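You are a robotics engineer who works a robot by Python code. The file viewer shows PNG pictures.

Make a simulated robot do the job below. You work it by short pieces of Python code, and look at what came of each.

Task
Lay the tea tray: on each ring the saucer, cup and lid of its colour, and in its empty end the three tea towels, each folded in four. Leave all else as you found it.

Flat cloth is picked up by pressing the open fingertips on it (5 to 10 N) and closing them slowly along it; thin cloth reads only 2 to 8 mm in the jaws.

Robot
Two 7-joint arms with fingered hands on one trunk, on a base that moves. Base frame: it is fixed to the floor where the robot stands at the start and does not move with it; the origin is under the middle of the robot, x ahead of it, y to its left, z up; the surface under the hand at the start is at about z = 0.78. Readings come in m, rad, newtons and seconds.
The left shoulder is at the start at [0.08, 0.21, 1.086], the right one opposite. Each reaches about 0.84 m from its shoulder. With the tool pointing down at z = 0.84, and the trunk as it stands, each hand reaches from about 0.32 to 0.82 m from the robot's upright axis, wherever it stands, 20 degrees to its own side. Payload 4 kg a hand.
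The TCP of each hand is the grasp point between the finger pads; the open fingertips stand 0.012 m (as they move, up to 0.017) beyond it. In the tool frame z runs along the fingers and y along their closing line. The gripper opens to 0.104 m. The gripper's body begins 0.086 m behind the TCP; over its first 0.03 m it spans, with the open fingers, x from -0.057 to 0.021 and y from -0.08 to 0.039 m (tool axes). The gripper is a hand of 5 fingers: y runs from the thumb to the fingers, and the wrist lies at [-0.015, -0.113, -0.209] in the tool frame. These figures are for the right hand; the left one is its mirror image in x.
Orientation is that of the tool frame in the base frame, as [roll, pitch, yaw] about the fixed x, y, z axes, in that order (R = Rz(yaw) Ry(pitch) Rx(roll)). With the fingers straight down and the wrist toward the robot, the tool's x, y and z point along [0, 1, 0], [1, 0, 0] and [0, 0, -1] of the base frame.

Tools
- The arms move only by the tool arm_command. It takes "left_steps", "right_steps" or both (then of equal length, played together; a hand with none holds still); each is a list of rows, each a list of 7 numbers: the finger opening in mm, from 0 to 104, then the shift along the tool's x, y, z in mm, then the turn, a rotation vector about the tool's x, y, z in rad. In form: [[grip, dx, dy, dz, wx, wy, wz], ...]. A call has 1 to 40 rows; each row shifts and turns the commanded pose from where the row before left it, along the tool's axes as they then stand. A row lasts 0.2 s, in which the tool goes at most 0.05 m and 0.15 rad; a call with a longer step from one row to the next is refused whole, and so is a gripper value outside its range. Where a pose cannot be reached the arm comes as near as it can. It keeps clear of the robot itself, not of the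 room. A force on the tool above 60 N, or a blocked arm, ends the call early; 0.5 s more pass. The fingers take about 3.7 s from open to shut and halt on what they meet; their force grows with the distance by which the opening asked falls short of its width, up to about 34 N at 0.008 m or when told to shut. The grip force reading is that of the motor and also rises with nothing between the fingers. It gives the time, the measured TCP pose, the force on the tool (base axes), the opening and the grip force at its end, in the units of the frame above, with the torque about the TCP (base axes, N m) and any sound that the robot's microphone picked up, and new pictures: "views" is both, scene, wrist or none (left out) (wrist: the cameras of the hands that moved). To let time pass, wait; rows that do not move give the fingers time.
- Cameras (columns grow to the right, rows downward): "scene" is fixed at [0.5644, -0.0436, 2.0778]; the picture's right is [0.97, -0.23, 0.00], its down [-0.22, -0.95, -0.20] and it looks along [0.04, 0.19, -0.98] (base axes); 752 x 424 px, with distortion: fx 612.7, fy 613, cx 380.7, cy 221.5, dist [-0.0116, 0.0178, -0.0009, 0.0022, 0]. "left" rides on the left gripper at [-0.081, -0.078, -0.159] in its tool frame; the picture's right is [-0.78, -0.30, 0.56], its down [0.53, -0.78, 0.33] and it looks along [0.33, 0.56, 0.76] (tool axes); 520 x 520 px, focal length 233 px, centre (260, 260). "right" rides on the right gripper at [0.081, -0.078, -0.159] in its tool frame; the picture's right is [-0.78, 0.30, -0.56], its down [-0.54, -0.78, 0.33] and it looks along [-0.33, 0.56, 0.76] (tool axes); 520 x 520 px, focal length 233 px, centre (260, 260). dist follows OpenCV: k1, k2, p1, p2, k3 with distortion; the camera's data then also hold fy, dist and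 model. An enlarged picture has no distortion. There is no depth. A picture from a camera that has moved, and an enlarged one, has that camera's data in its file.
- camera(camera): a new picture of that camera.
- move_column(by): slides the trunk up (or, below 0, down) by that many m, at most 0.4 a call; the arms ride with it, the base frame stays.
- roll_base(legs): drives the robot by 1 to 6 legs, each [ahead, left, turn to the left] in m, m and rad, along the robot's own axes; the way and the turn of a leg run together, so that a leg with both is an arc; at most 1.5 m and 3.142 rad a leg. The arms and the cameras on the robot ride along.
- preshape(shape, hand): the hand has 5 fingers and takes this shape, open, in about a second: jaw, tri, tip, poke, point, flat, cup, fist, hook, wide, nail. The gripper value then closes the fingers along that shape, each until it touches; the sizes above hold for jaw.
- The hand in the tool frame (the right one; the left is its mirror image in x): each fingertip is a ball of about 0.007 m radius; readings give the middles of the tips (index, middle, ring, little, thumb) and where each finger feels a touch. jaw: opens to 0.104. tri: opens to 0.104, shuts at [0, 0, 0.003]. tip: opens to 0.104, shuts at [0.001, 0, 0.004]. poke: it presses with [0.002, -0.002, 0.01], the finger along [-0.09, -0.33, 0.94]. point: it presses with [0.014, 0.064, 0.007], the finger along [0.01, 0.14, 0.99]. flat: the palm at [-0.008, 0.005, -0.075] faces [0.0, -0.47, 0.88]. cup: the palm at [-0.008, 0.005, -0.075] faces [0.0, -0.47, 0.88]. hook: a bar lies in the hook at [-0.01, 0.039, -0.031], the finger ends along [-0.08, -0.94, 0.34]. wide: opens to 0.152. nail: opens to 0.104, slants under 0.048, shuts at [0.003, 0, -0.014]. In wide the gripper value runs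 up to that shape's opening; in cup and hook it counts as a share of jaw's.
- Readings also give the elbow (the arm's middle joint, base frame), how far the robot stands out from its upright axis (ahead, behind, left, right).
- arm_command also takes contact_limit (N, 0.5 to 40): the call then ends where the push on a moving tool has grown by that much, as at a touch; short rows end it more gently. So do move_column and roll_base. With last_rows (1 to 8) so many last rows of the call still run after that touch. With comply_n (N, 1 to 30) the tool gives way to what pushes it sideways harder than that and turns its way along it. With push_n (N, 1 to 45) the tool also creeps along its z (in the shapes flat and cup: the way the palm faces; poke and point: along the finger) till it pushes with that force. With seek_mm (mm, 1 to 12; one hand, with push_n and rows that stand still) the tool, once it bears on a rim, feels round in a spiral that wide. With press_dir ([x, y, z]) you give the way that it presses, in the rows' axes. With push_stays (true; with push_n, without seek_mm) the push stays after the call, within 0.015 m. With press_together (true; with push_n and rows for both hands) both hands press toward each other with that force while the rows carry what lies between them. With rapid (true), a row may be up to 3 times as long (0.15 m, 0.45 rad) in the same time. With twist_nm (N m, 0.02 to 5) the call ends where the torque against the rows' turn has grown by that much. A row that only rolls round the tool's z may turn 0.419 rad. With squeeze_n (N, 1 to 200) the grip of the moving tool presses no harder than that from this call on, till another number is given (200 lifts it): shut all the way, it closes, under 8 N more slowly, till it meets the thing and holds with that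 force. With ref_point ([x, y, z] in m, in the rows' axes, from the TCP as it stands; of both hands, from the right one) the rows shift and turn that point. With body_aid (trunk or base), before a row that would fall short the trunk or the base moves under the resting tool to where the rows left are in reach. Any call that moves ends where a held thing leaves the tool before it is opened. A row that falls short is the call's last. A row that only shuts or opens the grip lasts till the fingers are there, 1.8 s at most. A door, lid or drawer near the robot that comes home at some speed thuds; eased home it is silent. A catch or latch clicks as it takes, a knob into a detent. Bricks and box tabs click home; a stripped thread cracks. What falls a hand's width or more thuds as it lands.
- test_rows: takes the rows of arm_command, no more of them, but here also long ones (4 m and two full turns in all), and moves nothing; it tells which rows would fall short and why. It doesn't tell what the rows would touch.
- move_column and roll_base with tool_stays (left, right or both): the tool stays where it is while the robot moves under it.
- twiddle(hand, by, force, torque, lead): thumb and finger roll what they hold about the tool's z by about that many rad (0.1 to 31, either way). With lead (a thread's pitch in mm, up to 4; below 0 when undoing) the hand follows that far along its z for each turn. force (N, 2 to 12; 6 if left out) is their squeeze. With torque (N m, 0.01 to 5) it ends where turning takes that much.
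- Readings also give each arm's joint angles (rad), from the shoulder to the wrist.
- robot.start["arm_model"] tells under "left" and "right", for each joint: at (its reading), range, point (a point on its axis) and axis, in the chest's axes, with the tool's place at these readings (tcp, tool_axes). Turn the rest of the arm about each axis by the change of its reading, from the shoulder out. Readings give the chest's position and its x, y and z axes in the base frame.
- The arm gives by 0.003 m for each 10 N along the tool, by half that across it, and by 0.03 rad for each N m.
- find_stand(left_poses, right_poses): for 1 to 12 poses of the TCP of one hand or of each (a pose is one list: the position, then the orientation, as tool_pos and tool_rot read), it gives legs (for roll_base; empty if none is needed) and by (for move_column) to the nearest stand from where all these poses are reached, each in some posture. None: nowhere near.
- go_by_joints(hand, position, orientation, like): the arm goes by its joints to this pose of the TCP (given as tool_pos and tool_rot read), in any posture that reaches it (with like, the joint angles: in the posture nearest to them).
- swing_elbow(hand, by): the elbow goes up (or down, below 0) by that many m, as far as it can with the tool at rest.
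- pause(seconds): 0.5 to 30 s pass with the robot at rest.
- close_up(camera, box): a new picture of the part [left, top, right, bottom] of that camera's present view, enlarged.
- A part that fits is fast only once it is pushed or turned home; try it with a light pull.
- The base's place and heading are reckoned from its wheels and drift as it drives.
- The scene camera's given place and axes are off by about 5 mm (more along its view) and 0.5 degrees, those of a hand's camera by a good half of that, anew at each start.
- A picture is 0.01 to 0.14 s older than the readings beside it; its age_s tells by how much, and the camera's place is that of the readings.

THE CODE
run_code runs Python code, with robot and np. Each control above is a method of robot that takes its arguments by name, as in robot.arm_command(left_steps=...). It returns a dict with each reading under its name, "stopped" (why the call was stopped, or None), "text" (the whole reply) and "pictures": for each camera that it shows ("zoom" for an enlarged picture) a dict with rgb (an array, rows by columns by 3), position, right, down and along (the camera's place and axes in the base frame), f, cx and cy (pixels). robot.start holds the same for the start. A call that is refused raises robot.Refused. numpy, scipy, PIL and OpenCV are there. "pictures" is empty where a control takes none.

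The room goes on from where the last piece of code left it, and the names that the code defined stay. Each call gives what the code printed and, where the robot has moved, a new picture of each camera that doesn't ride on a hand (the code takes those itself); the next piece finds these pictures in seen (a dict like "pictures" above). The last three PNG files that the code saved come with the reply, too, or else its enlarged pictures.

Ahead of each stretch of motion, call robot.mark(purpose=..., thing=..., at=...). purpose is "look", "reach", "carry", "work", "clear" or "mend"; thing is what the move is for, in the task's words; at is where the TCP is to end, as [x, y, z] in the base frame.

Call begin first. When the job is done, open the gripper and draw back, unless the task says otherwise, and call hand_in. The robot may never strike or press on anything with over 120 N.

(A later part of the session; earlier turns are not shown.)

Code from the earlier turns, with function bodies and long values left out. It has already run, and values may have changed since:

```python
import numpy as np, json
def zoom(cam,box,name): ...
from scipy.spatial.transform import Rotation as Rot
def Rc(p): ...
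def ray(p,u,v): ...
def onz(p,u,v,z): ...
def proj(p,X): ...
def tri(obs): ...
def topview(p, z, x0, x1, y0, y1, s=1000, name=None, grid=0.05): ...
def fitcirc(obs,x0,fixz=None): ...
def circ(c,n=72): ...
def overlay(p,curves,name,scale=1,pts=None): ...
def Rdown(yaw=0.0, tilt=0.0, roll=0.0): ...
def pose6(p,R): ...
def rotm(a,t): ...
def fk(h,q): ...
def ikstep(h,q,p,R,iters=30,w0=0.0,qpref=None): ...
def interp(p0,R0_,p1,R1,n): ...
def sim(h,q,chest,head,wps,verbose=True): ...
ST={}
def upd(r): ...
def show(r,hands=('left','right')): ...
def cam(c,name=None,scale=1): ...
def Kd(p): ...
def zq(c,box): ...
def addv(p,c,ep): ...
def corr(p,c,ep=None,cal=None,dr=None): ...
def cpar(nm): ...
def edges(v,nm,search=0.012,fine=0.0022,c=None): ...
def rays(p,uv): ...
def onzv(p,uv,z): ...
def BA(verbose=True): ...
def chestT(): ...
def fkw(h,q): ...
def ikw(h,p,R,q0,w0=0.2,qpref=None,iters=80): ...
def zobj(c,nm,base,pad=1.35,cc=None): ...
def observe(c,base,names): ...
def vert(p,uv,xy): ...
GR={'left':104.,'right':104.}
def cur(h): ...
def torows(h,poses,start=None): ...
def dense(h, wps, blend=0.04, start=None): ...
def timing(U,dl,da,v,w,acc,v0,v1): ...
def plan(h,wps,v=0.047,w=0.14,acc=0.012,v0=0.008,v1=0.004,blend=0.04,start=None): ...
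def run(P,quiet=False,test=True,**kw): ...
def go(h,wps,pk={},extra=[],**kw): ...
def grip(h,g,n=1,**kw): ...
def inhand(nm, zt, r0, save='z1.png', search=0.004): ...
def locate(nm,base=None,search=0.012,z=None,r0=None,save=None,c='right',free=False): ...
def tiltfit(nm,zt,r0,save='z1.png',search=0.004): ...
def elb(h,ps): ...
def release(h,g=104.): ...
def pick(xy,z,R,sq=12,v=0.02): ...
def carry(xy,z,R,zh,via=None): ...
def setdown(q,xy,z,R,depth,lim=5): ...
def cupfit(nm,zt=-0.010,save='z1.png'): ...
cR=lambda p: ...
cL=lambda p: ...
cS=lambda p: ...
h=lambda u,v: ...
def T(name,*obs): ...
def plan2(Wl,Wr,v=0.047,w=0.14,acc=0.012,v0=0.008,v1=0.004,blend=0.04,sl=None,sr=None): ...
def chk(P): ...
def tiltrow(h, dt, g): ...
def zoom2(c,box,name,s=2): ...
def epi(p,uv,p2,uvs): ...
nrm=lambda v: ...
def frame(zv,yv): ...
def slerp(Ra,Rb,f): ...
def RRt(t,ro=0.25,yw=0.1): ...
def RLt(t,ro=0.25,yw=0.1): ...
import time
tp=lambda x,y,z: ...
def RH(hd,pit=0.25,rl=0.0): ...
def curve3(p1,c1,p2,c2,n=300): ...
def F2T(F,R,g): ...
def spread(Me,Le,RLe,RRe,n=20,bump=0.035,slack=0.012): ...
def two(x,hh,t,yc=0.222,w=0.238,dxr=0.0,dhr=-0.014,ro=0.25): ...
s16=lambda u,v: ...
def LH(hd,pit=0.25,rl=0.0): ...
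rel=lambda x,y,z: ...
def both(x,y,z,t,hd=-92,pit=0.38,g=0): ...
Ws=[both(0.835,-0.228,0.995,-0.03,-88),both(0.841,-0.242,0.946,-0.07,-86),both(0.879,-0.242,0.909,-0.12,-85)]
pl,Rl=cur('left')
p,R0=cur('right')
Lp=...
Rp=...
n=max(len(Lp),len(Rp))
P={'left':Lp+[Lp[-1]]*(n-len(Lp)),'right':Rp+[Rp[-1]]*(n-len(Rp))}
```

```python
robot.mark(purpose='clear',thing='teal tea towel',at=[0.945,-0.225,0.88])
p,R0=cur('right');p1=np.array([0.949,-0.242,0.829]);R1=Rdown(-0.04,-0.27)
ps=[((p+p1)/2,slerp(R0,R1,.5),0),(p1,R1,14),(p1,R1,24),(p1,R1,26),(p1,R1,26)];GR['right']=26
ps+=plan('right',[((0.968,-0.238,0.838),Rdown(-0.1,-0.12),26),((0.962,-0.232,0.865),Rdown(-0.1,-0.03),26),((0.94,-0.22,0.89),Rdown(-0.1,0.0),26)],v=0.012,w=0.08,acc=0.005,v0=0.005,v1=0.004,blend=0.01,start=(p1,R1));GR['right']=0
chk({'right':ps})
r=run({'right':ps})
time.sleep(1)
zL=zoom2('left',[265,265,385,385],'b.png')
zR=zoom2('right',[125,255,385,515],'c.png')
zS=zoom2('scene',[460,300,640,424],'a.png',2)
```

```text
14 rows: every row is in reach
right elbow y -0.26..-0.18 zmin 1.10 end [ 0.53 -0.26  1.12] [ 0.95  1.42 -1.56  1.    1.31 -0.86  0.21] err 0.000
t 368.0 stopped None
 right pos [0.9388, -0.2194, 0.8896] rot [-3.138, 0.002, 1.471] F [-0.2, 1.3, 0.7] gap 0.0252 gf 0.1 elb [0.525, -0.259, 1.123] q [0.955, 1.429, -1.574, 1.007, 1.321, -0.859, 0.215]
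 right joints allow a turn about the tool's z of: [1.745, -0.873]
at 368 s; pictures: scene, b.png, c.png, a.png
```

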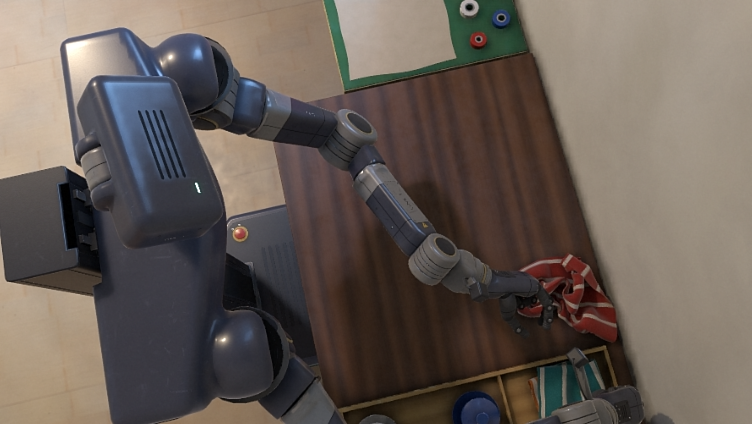

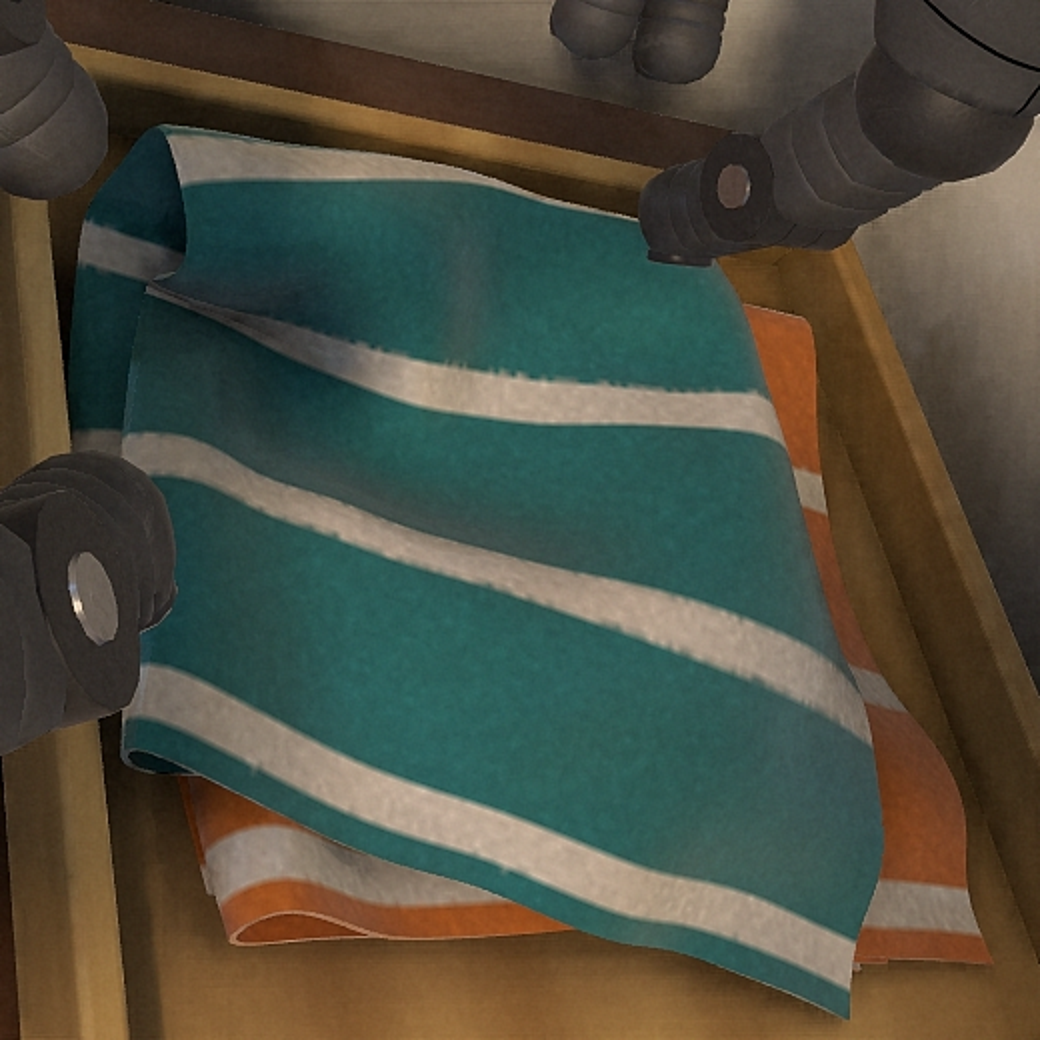

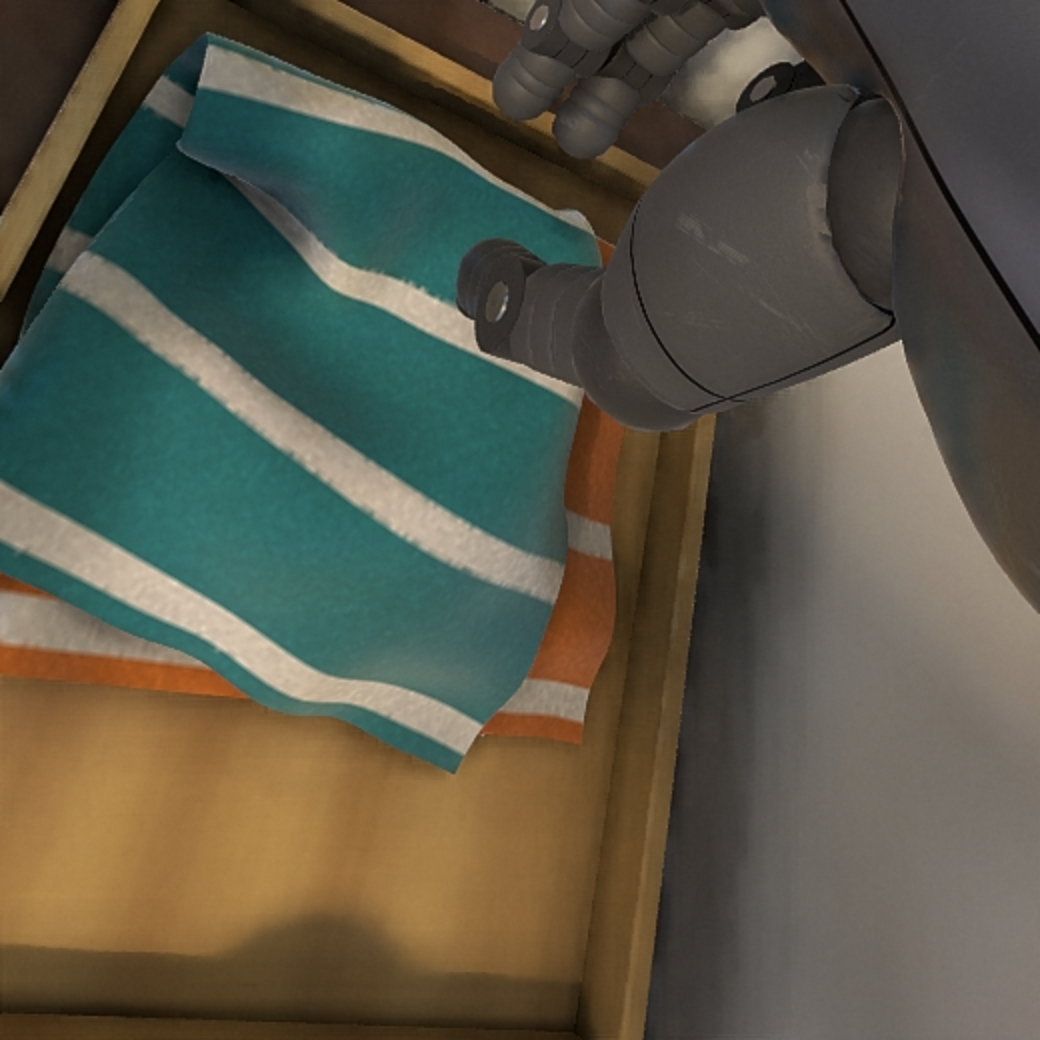

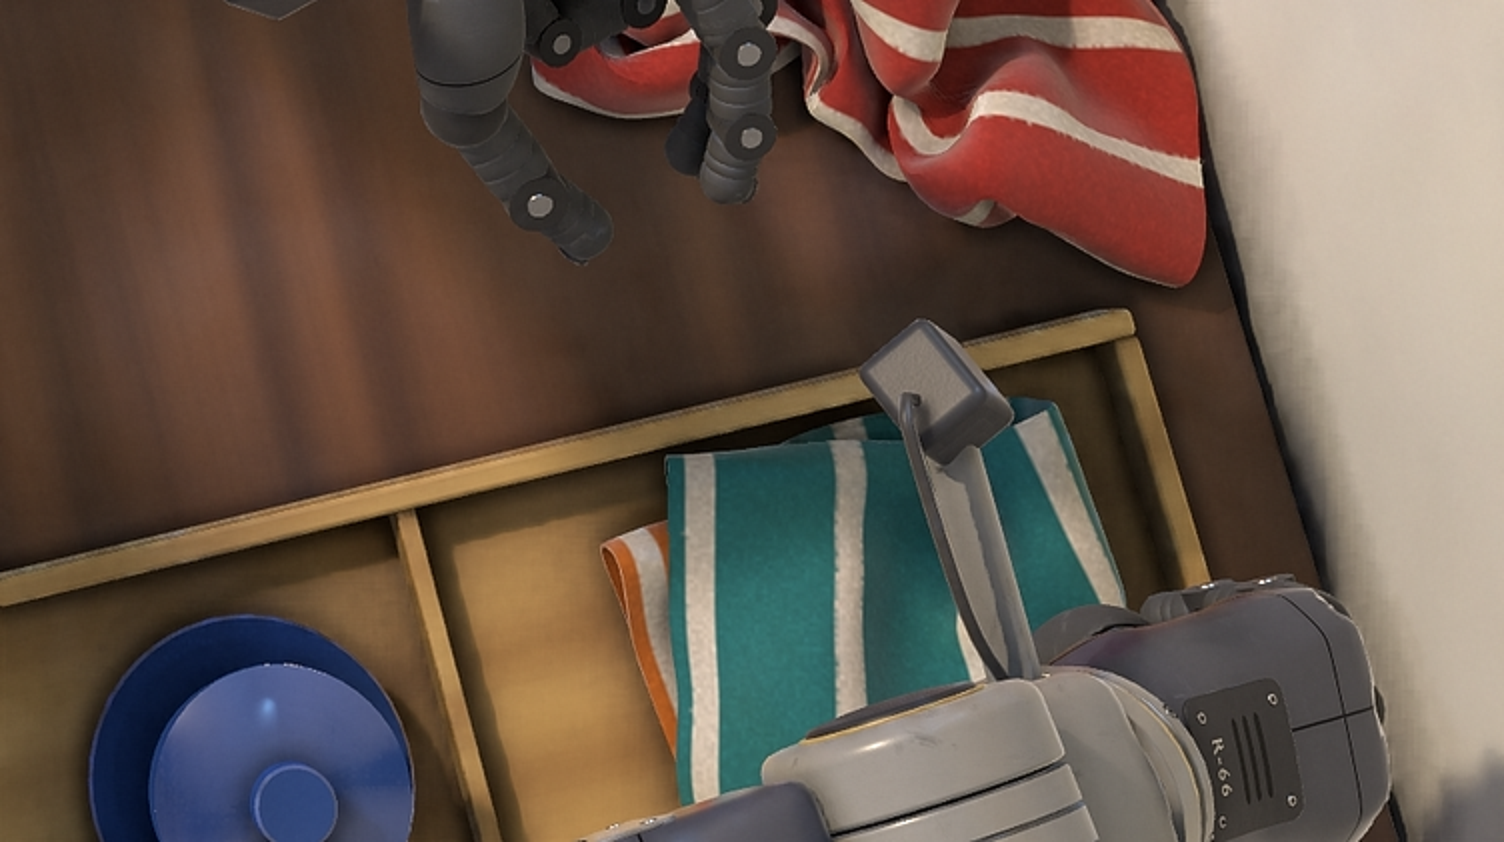

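```python
T('spine left top',(zL,h(163,126)),(zR,h(209,34)))
T('s3 b left',(zL,h(181,186)),(zR,h(197,89)))
T('K',(zL,h(186,255)),(zR,h(179,146)))
T('s5 left (top half)',(zL,h(126,432)),(zR,h(86,252)))
T('s2 left (low half)',(zL,h(84,245)),(zR,h(153,92)))
T('s1 left (low half)',(zL,h(71,431)),(zR,h(64,230)))
T('near right',(zL,h(849,1020)),(zR,h(456,773)))
T('near left',(zL,h(124,752)),(zS,h(667,457)))
T('s4 right',(zL,h(783,442)),(zR,h(579,404)))
T('s5 right',(zL,h(873,745)),(zR,h(556,604)))
T('orange near right',(zL,h(990,963)),(zR,h(582,742)))
T('s4 mid',(zL,h(450,415)),(zR,h(335,292)))
Lf=cam('left');Rf=cam('right')
topview(cL(Lf),0.812,0.78,1.01,-0.37,-0.12,4000,'b.png');topview(cR(Rf),0.812,0.78,1.01,-0.37,-0.12,4000,'c.png')
```

```text
spine left top [ 0.9646 -0.1593  0.8302] [0.0008, 0.0008]
s3 b left [ 0.9514 -0.162   0.8294] [0.0013, 0.0013]
K [ 0.939  -0.164   0.8249] [0.0019, 0.0019]
s5 left (top half) [ 0.9132 -0.1582  0.8043] [0.0015, 0.0015]
s2 left (low half) [ 0.9569 -0.1565  0.7987] [0.001, 0.001]
s1 left (low half) [ 0.9181 -0.1525  0.7935] [0.0014, 0.0014]
near right [ 0.8259 -0.2996  0.7882] [0.0007, 0.0007]
near left [ 0.8552 -0.1515  0.8018] [0.002, 0.002]
s4 right [ 0.9129 -0.2811  0.8369] [0.0013, 0.0013]
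s5 right [ 0.8681 -0.3057  0.8095] [0.0007, 0.0007]
orange near right [ 0.8372 -0.3385  0.7884] [0.0007, 0.0007]
s4 mid [ 0.9192 -0.216   0.8206] [0.0015, 0.0015]
at 368 s; pictures: b.png, c.png
```

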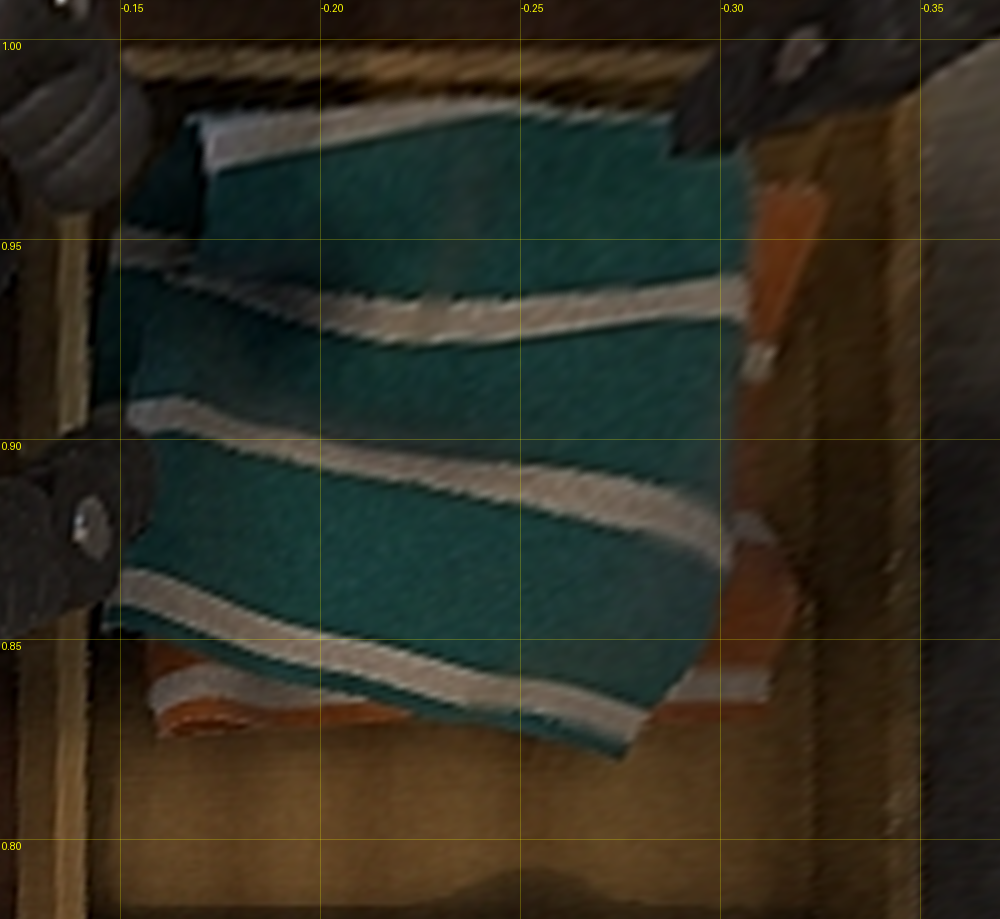

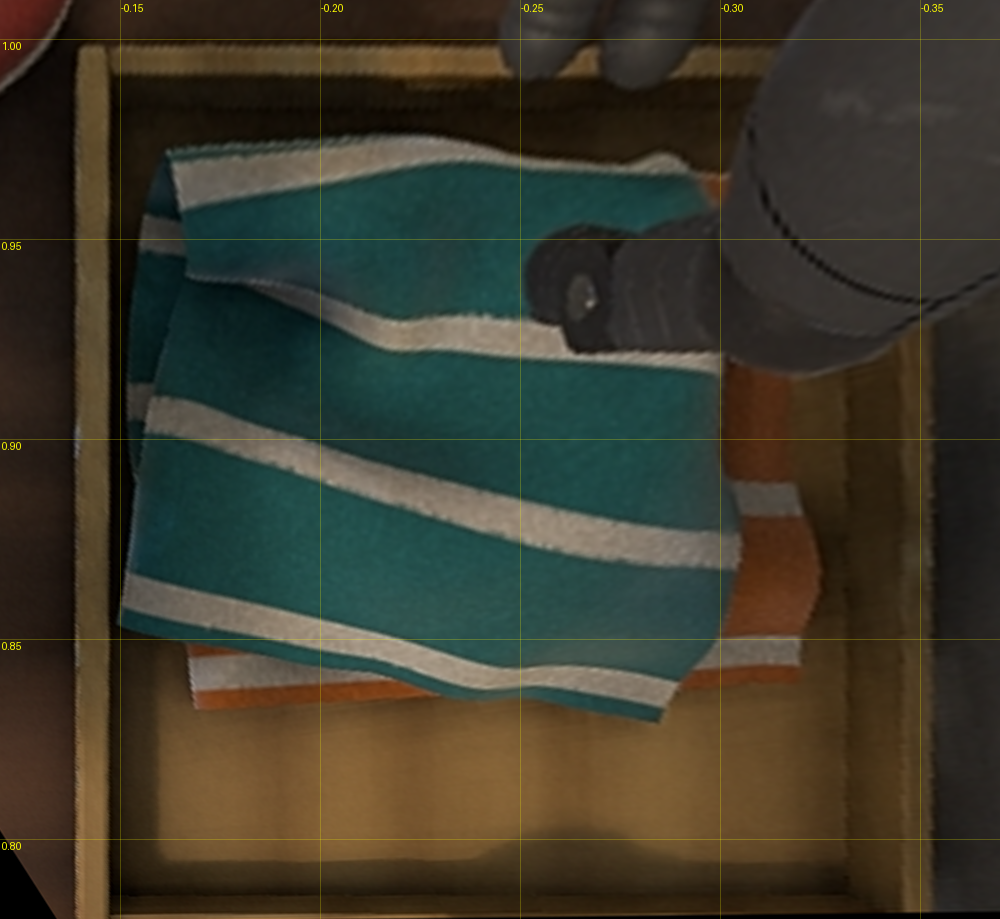

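```python
print('s4 lower boundary');c=curve3(zL,[(330,378),(450,415),(560,423),(660,424),(740,429),(778,439)],zR,[(225,177),(280,235),(335,292),(400,315),(470,347),(530,378),(579,404)])
print('s5 lower boundary');c=curve3(zL,[(200,482),(330,535),(470,580),(600,625),(720,668),(810,710),(870,742)],zR,[(62,288),(150,345),(240,415),(330,483),(420,547),(490,585),(556,604)])
print('s6 upper boundary');c=curve3(zL,[(170,666),(300,738),(450,795),(600,857),(720,885),(850,938)],zR,[(0,482),(100,540),(200,596),(300,668),(380,680),(440,700),(483,725)])
print('s3 lower');c=curve3(zL,[(181,186),(300,181),(420,181),(500,190),(560,205)],zR,[(197,89),(300,115),(400,138),(450,158),(500,190),(560,218),(590,232)])
```

```text
s4 lower boundary
(330, 378) [284. 239.] [ 0.9312 -0.202   0.8065] 0.0000
(450, 415) [351. 298.] [ 0.9216 -0.2214  0.8152] 0.0001
(560, 423) [428. 328.] [ 0.9202 -0.2424  0.8206] 0.0001
(660, 424) [490. 357.] [ 0.9164 -0.2564  0.8315] 0.0001
(740, 429) [540. 383.] [ 0.9132 -0.2678  0.839 ] 0.0001
(778, 439) [565. 397.] [ 0.9122 -0.2761  0.8393] 0.0000
s5 lower boundary
(200, 482) [ 92. 307.] [ 0.8997 -0.1641  0.8161] 0.0001
(330, 535) [186. 373.] [ 0.893  -0.1889  0.8159] 0.0001
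(470, 580) [273. 440.] [ 0.8846 -0.2118  0.822 ] 0.0001
(600, 625) [356. 501.] [ 0.8773 -0.2341  0.8259] 0.0001
(720, 668) [434. 555.] [ 0.8712 -0.2564  0.8276] 0.0002
(810, 710) [499. 588.] [ 0.8681 -0.2797  0.8218] 0.0001
(870, 742) [547. 601.] [ 0.8677 -0.3016  0.812 ] 0.0002
s6 upper boundary
(170, 666) [  0. 482.] [ 0.8663 -0.1603  0.8098] 0.0081
(300, 738) [ 73. 524.] [ 0.8594 -0.1805  0.8086] 0.0001
(450, 795) [186. 588.] [ 0.8528 -0.209   0.8072] 0.0001
(600, 857) [285. 657.] [ 0.8443 -0.2362  0.808 ] 0.0000
(720, 885) [383. 681.] [ 0.843  -0.265   0.8028] 0.0001
(850, 938) [475. 720.] [ 0.838  -0.298   0.7954] 0.0000
s3 lower
(181, 186) [197.  89.] [ 0.9514 -0.162   0.8294] 0.0026
(300, 181) [276. 109.] [ 0.9493 -0.1793  0.8416] 0.0000
(420, 181) [385. 134.] [ 0.955  -0.2065  0.8414] 0.0000
(500, 190) [449. 158.] [ 0.9569 -0.2252  0.8413] 0.0000
(560, 205) [489. 183.] [ 0.9544 -0.237   0.8434] 0.0000
at 368 s; pictures: none, as the robot has not moved
```

```python
def RW(yw,lean): return Rot.from_euler('y',-lean).as_matrix()@Rdown(yw,0)
for yw,lean in ((-1.57,0.4),(-1.57,0.25),(-1.2,0.35)):
    Rw=RW(yw,lean)
    W=[((0.925,-0.225,0.875),Rw,76),((0.935,-0.225,0.846),Rw,76),((0.963,-0.225,0.836),Rw,76),((0.975,-0.225,0.818),Rw,76)]
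    P={'right':plan('right',W,v=0.012,w=0.13,blend=0.008)};print(yw,lean,'cam',(np.array(W[-1][0])+Rw@[0.081,-0.078,-0.159]).round(3),'wrist',(np.array(W[-1][0])+Rw@[-0.015,-0.113,-0.209]).round(3));chk(P)
print(cur('left')[0],zL['position'])
```

```text
-1.57 0.4 cam [ 0.988 -0.147  0.996] wrist [ 0.88  -0.112  1.005]
19 rows: every row is in reach
right elbow y -0.27..-0.18 zmin 1.07 end [ 0.6  -0.18  1.07] [ 0.59  1.25 -1.57  0.75  0.57 -1.2   2.13] err 0.000
-1.57 0.25 cam [ 1.014 -0.147  0.992] wrist [ 0.909 -0.112  1.017]
19 rows: every row is in reach
right elbow y -0.26..-0.16 zmin 1.09 end [ 0.62 -0.16  1.09] [ 0.47  1.31 -1.6   0.53  0.75 -1.24  1.95] err 0.000
-1.2 0.35 cam [ 0.965 -0.123  0.984] wrist [ 0.852 -0.125  0.995]
16 rows: every row is in reach
right elbow y -0.27..-0.21 zmin 1.07 end [ 0.57 -0.21  1.07] [ 0.71  1.23 -1.62  0.9   0.48 -1.05  1.88] err 0.000
[ 0.8353 -0.0667  0.9466] [0.74009466 0.00403561 1.09831585]
at 368 s; pictures: scene
```

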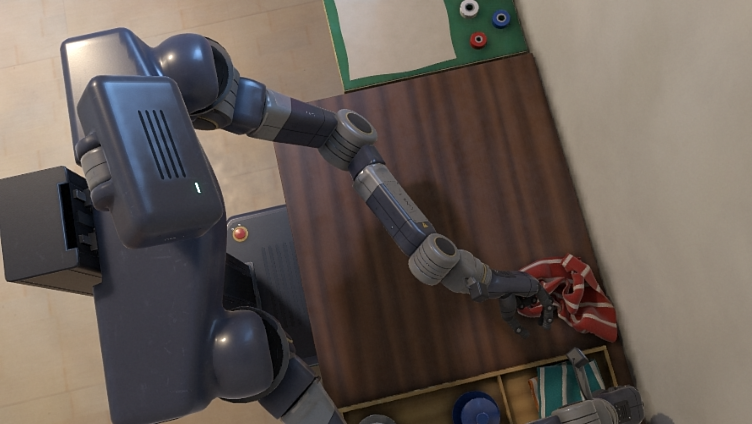

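```python
robot.mark(purpose='work',thing='teal tea towel (smooth the fold flat)',at=[0.975,-0.225,0.82])
Rw=RW(-1.5,0.35);Rv=Rdown(-1.0,0.25,-0.1);pv=np.array([0.82,0.13,0.90]);pl,Rl=cur('left')
Lp=plan('left',[(pv,Rv,26)],v=0.035,acc=0.012,v0=0.012)
Rp=plan('right',[((0.92,-0.225,0.872),Rw,76)],w=0.13)
Rp=Rp+[(p_,R_,76) for p_,R_,g in plan('right',[((0.928,-0.225,0.846),Rw,76),((0.96,-0.225,0.836),Rw,76),((0.975,-0.225,0.820),Rw,76)],v=0.009,acc=0.004,v0=0.008,v1=0.003,blend=0.008,start=Rp[-1][:2])]
n=len(Rp);P={'left':Lp+[Lp[-1]]*(n-len(Lp)),'right':Rp};chk(P)
d=[np.linalg.norm((a_[0]+a_[1]@[0,0.03,-0.06])-(b_[0]+b_[1]@[-0.015,-0.113,-0.209])) for a_,b_ in zip(P['left'],P['right'])];print(min(d))
d=[np.linalg.norm((a_[0]+a_[1]@[0,0.03,-0.06])-(b_[0]+b_[1]@[0.081,-0.078,-0.159])) for a_,b_ in zip(P['left'],P['right'])];print(min(d))
r=run(P)
time.sleep(1)
L=cam('left','l.png',2)
R=cam('right','r.png',2)
zL=zoom2('left',[255,95,375,215],'b.png')
```

```text
24 rows: every row is in reach
left elbow y 0.37..0.55 zmin 0.96 end [0.62 0.55 1.07] [ 0.43  1.26 -1.55  1.43  1.39 -0.65 -0.04] err 0.000
right elbow y -0.27..-0.18 zmin 1.07 end [ 0.6  -0.18  1.07] [ 0.59  1.27 -1.58  0.74  0.6  -1.2   2.04] err 0.000
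0.24347599615018312
0.14630174629203221
t 373.3 stopped None
 left pos [0.8202, 0.1305, 0.9016] rot [2.891, 0.095, 0.543] F [1.6, 1.3, -0.5] gap 0.0264 gf 0.1 elb [0.618, 0.551, 1.078] q [0.422, 1.276, -1.562, 1.443, 1.386, -0.646, -0.021]
 right pos [0.9752, -0.2246, 0.8203] rot [3.119, -0.351, 0.077] F [0.2, 0.3, 1.4] gap 0.0570 gf 4.2 elb [0.592, -0.184, 1.074] q [0.606, 1.26, -1.567, 0.752, 0.59, -1.196, 2.03]
 left joints allow a turn about the tool's z of: [1.92, 0.0]
 right joints allow a turn about the tool's z of: [0.524, -2.269]
at 374 s; pictures: scene, l.png, r.png, b.png
```

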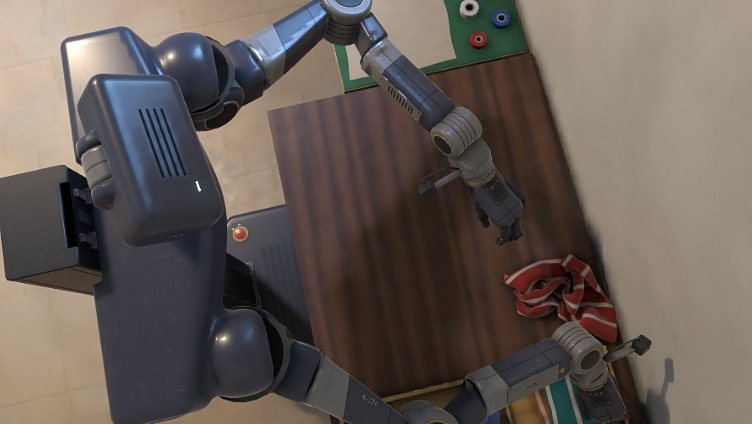

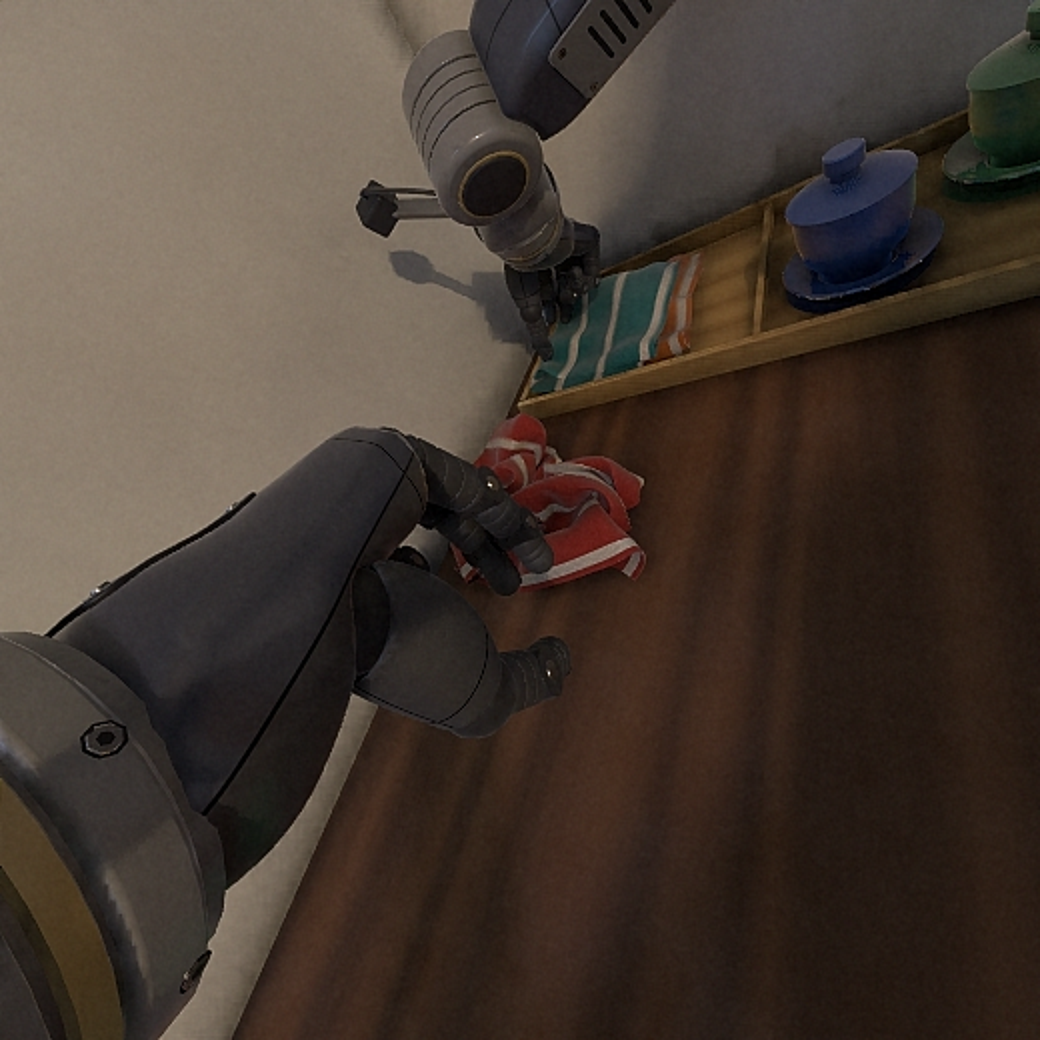

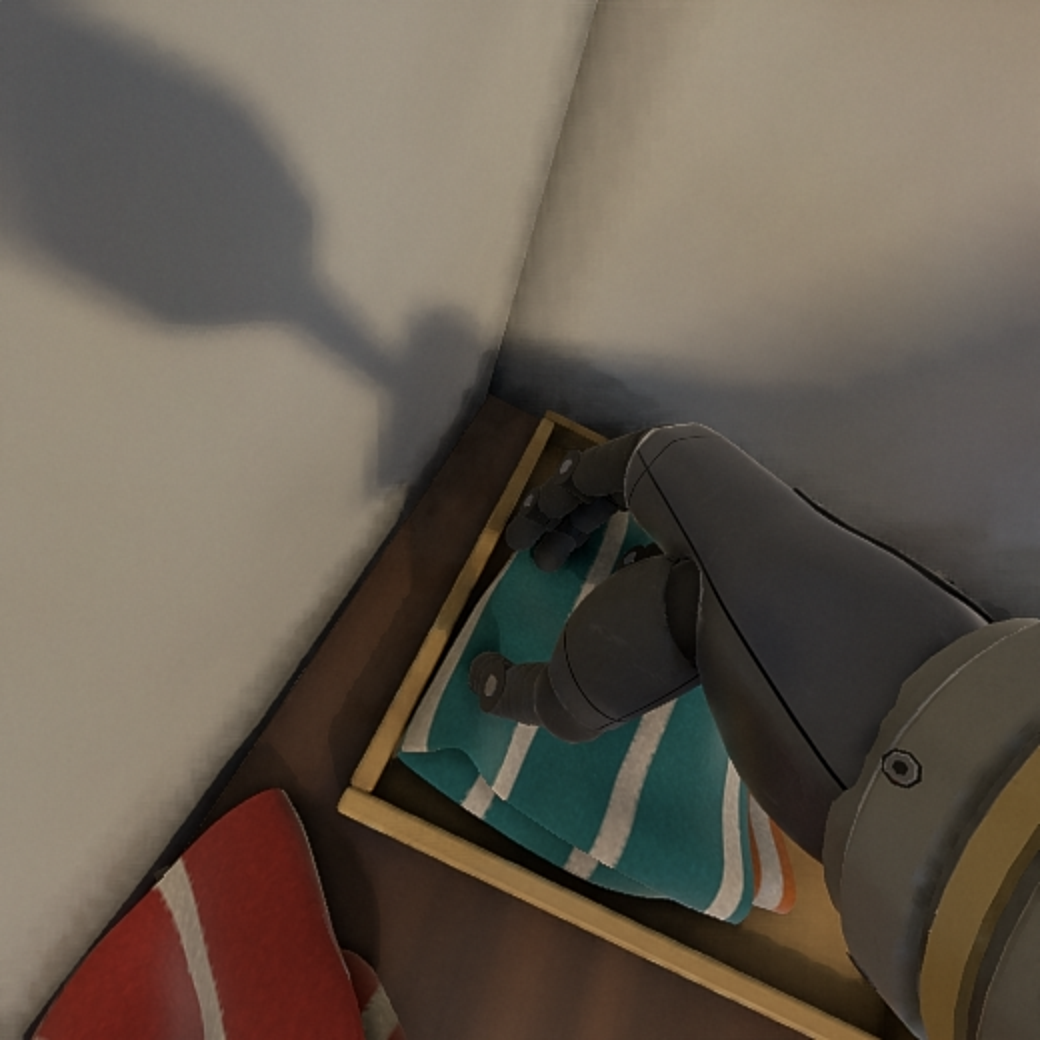

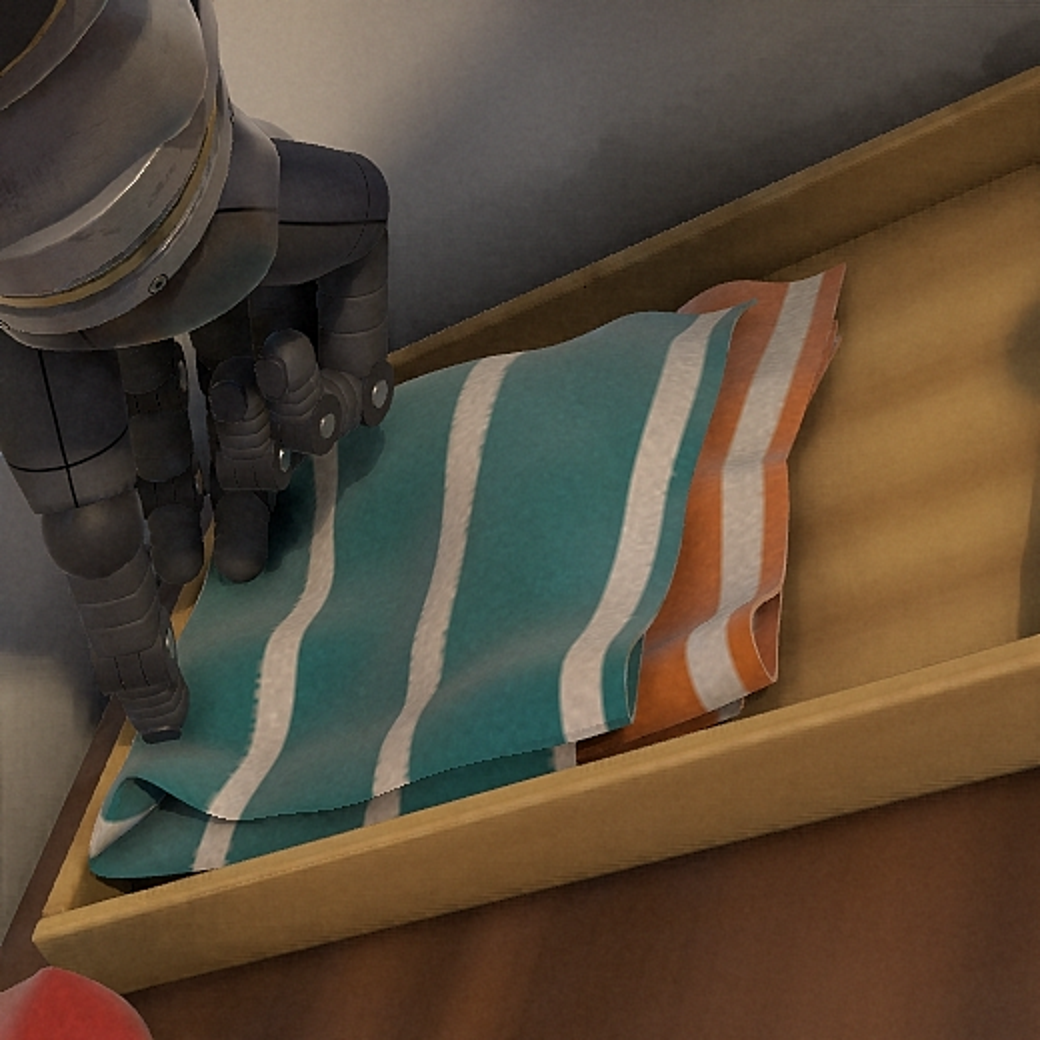

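```python
print(ST['right_fingertips'],ST.get('right_touch'))
p,R0=cur('right')
ps=[(p+[0.001,0,-0.003],R0,76),(p+[0.002,0,-0.006],R0,76)]+[(p+[0.002,0,-0.006],R0,76)]*3
r=run({'right':ps});print(r['right_fingertips'])
robot.mark(purpose='clear',thing='teal tea towel',at=[0.90,-0.17,0.92])
p,R0=cur('right')
r=go('right',[(p+[-0.003,0,0.03],R0,62),((0.895,-0.15,0.925),Rdown(-0.35,0.15,0.1),40)],pk=dict(v=0.025,w=0.13,acc=0.008,blend=0.02))
time.sleep(1)
R=cam('right','r.png',2)
zL=zoom2('left',[255,95,375,215],'b.png')
zS=zoom2('scene',[460,300,640,424],'a.png',2)
```

```text
[[0.0083, 0.0371, 0.0042], [-0.0093, 0.036, 0.0031], [-0.0248, -0.0069, -0.0595], [-0.0368, -0.0071, -0.065], [0.0001, -0.0316, 0.0025]] [[0.0066, 0.012, 0.0044], [-0.0045, 0.0076, 0.0043], None, None, [0.0018, -0.0089, 0.0034]]
t 375.4 stopped None
 right pos [0.9773, -0.2248, 0.8145] rot [3.119, -0.351, 0.077] F [0.3, -0.5, 2.1] gap 0.0453 gf 0.6 elb [0.594, -0.18, 1.071] q [0.59, 1.251, -1.566, 0.723, 0.585, -1.178, 2.03]
 left_mean force: [1.7, 1.16, -0.62]
 right_mean force: [0.35, -0.56, 1.97]
 right joints allow a turn about the tool's z of: [0.524, -2.269]
[[0.0092, 0.0289, 0.0037], [-0.0091, 0.0293, 0.0034], [-0.0241, -0.0073, -0.0563], [-0.0362, -0.0074, -0.0632], [0.0005, -0.0293, 0.0033]]
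t 378.2 stopped None
 right pos [0.895, -0.1497, 0.9251] rot [2.984, -0.103, 1.235] F [1.1, -0.8, 0.6] gap 0.0408 gf 0.1 elb [0.486, -0.283, 1.153] q [1.108, 1.524, -1.707, 1.553, 0.871, -0.867, 1.122]
 right joints allow a turn about the tool's z of: [2.443, -0.349]
at 378 s; pictures: scene, r.png, b.png, a.png
```

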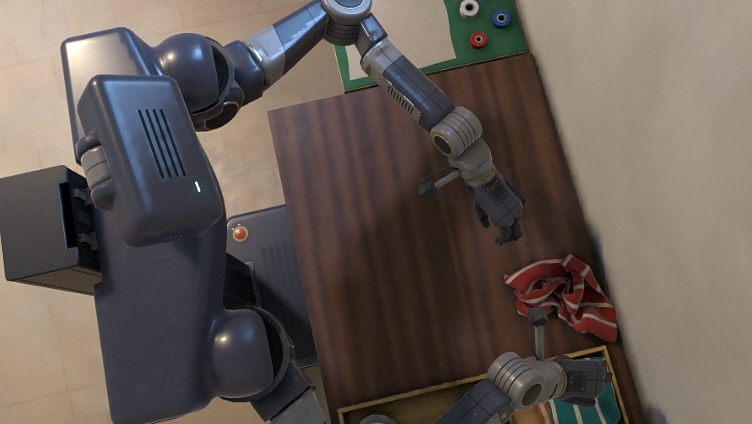

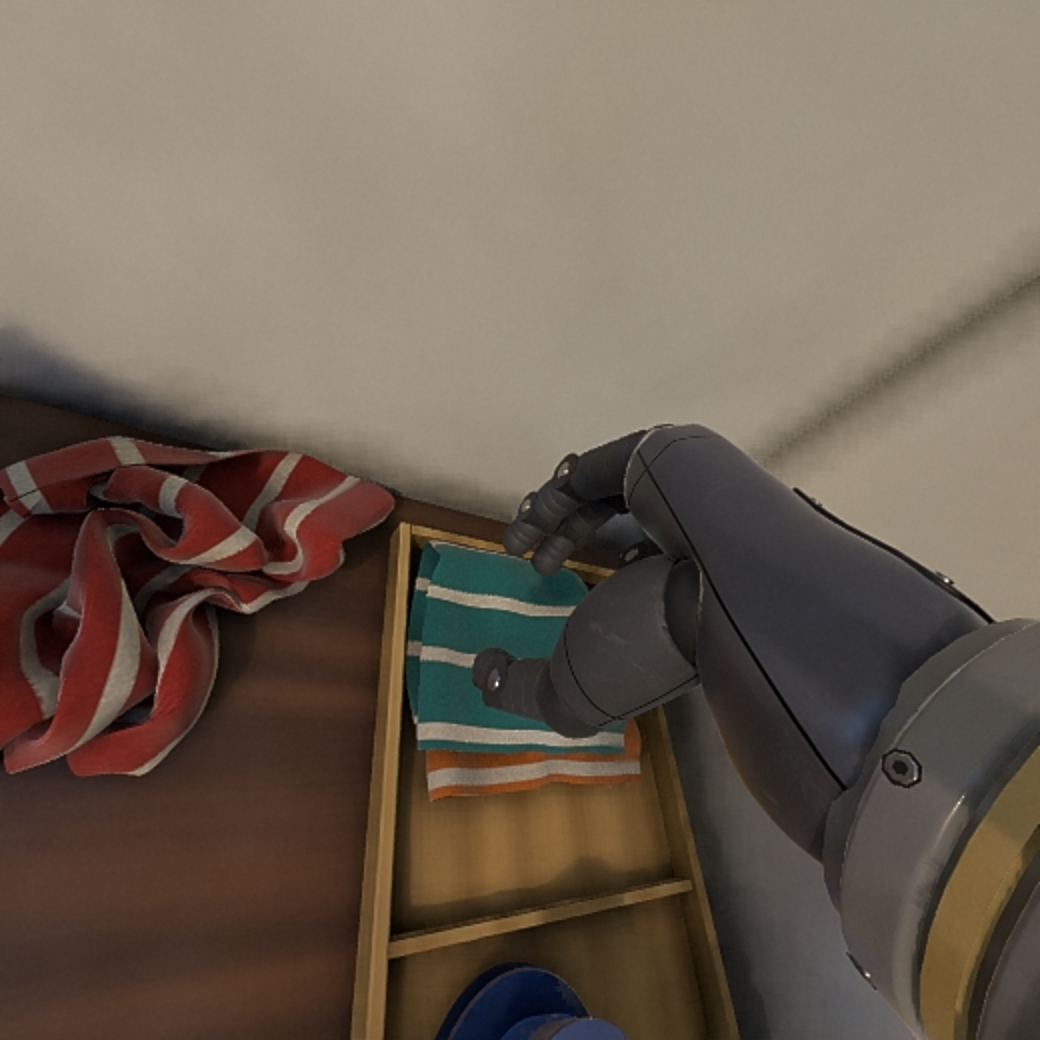

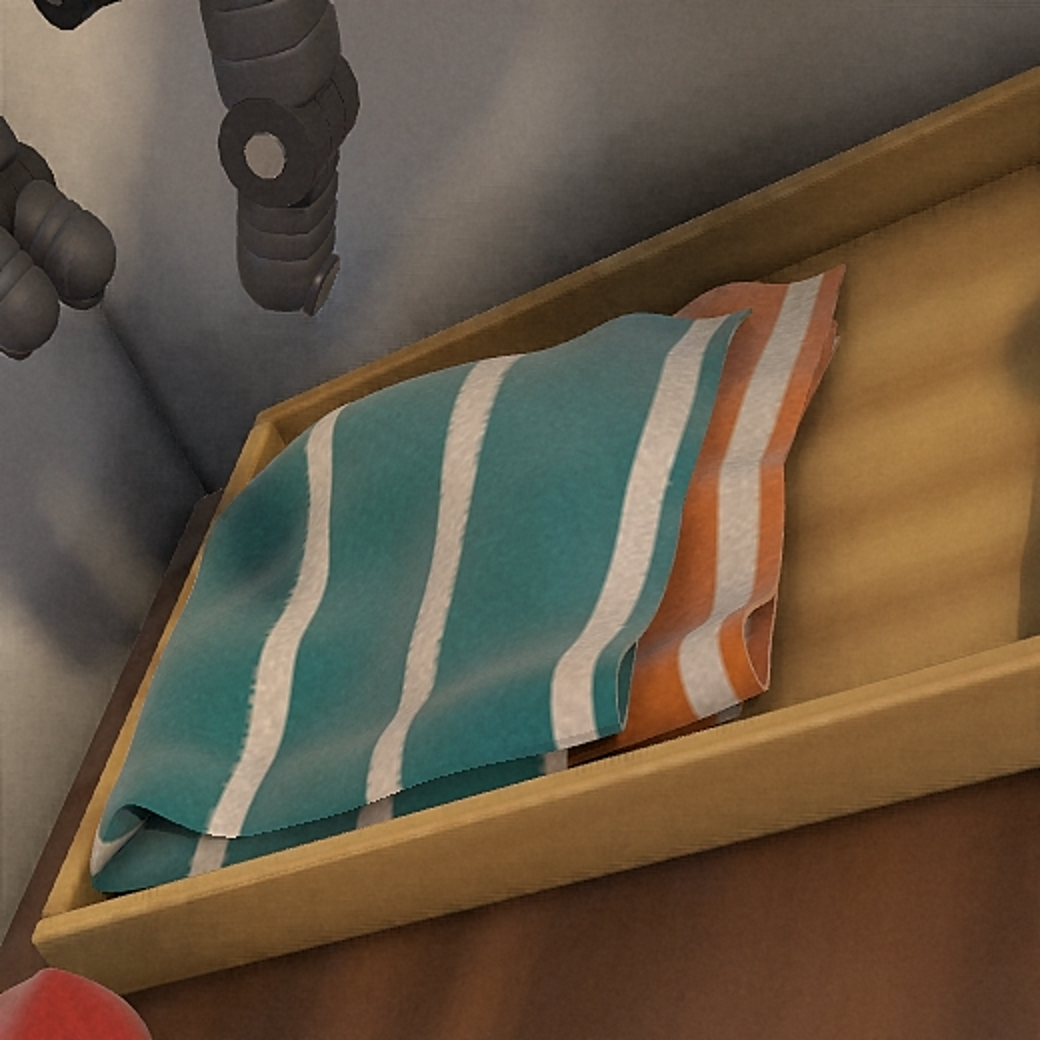

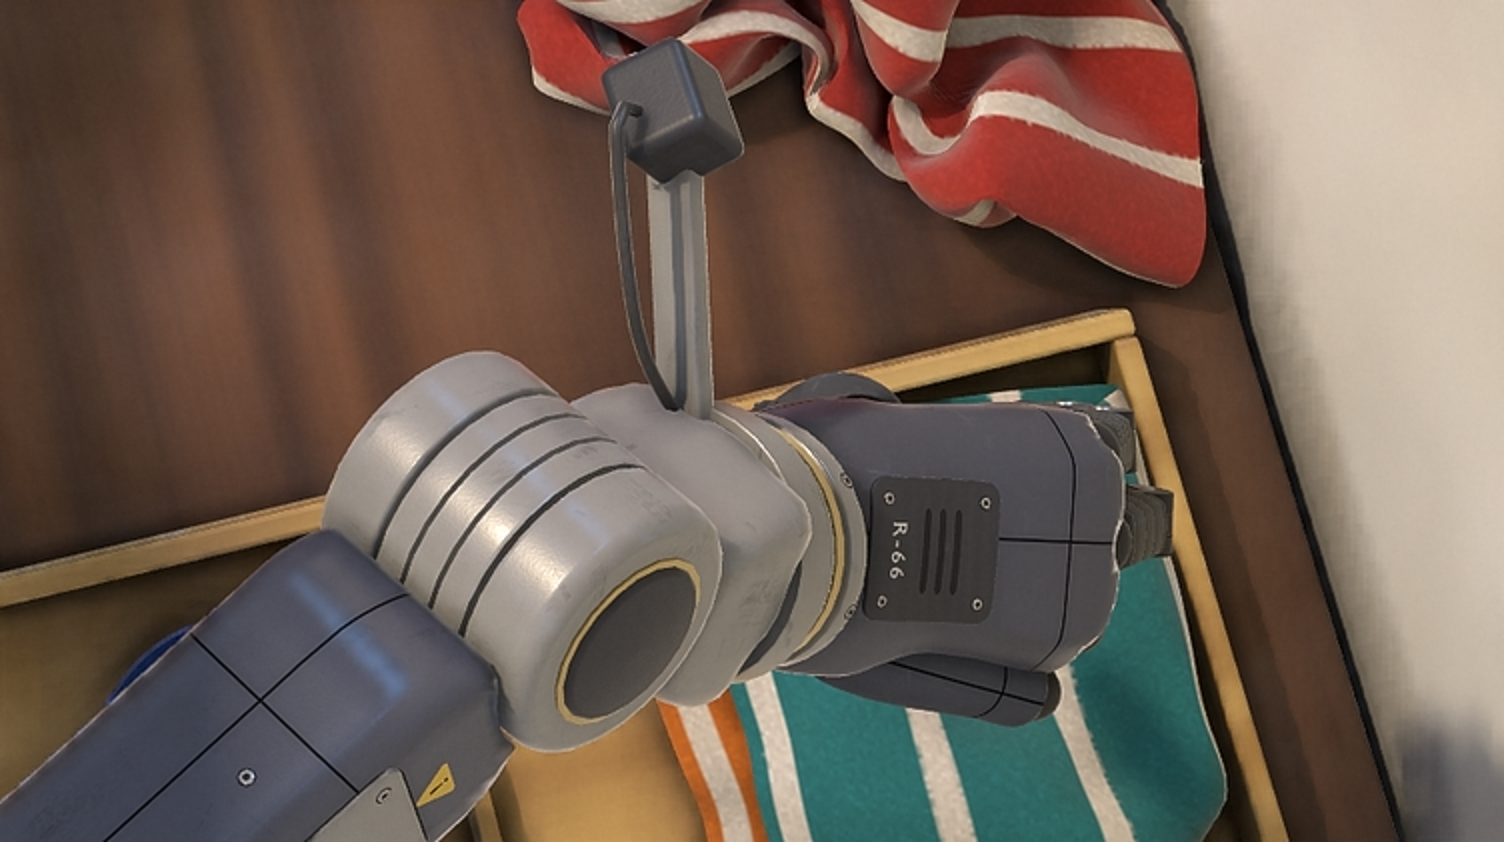

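```python
zT=zoom2('right',[200,290,330,420],'a.png')
zR=zoom2('right',[0,280,130,410],'c.png')
zL=zoom2('left',[255,215,335,295],'b.png')
```

```text
at 378 s; pictures: a.png, c.png, b.png
```

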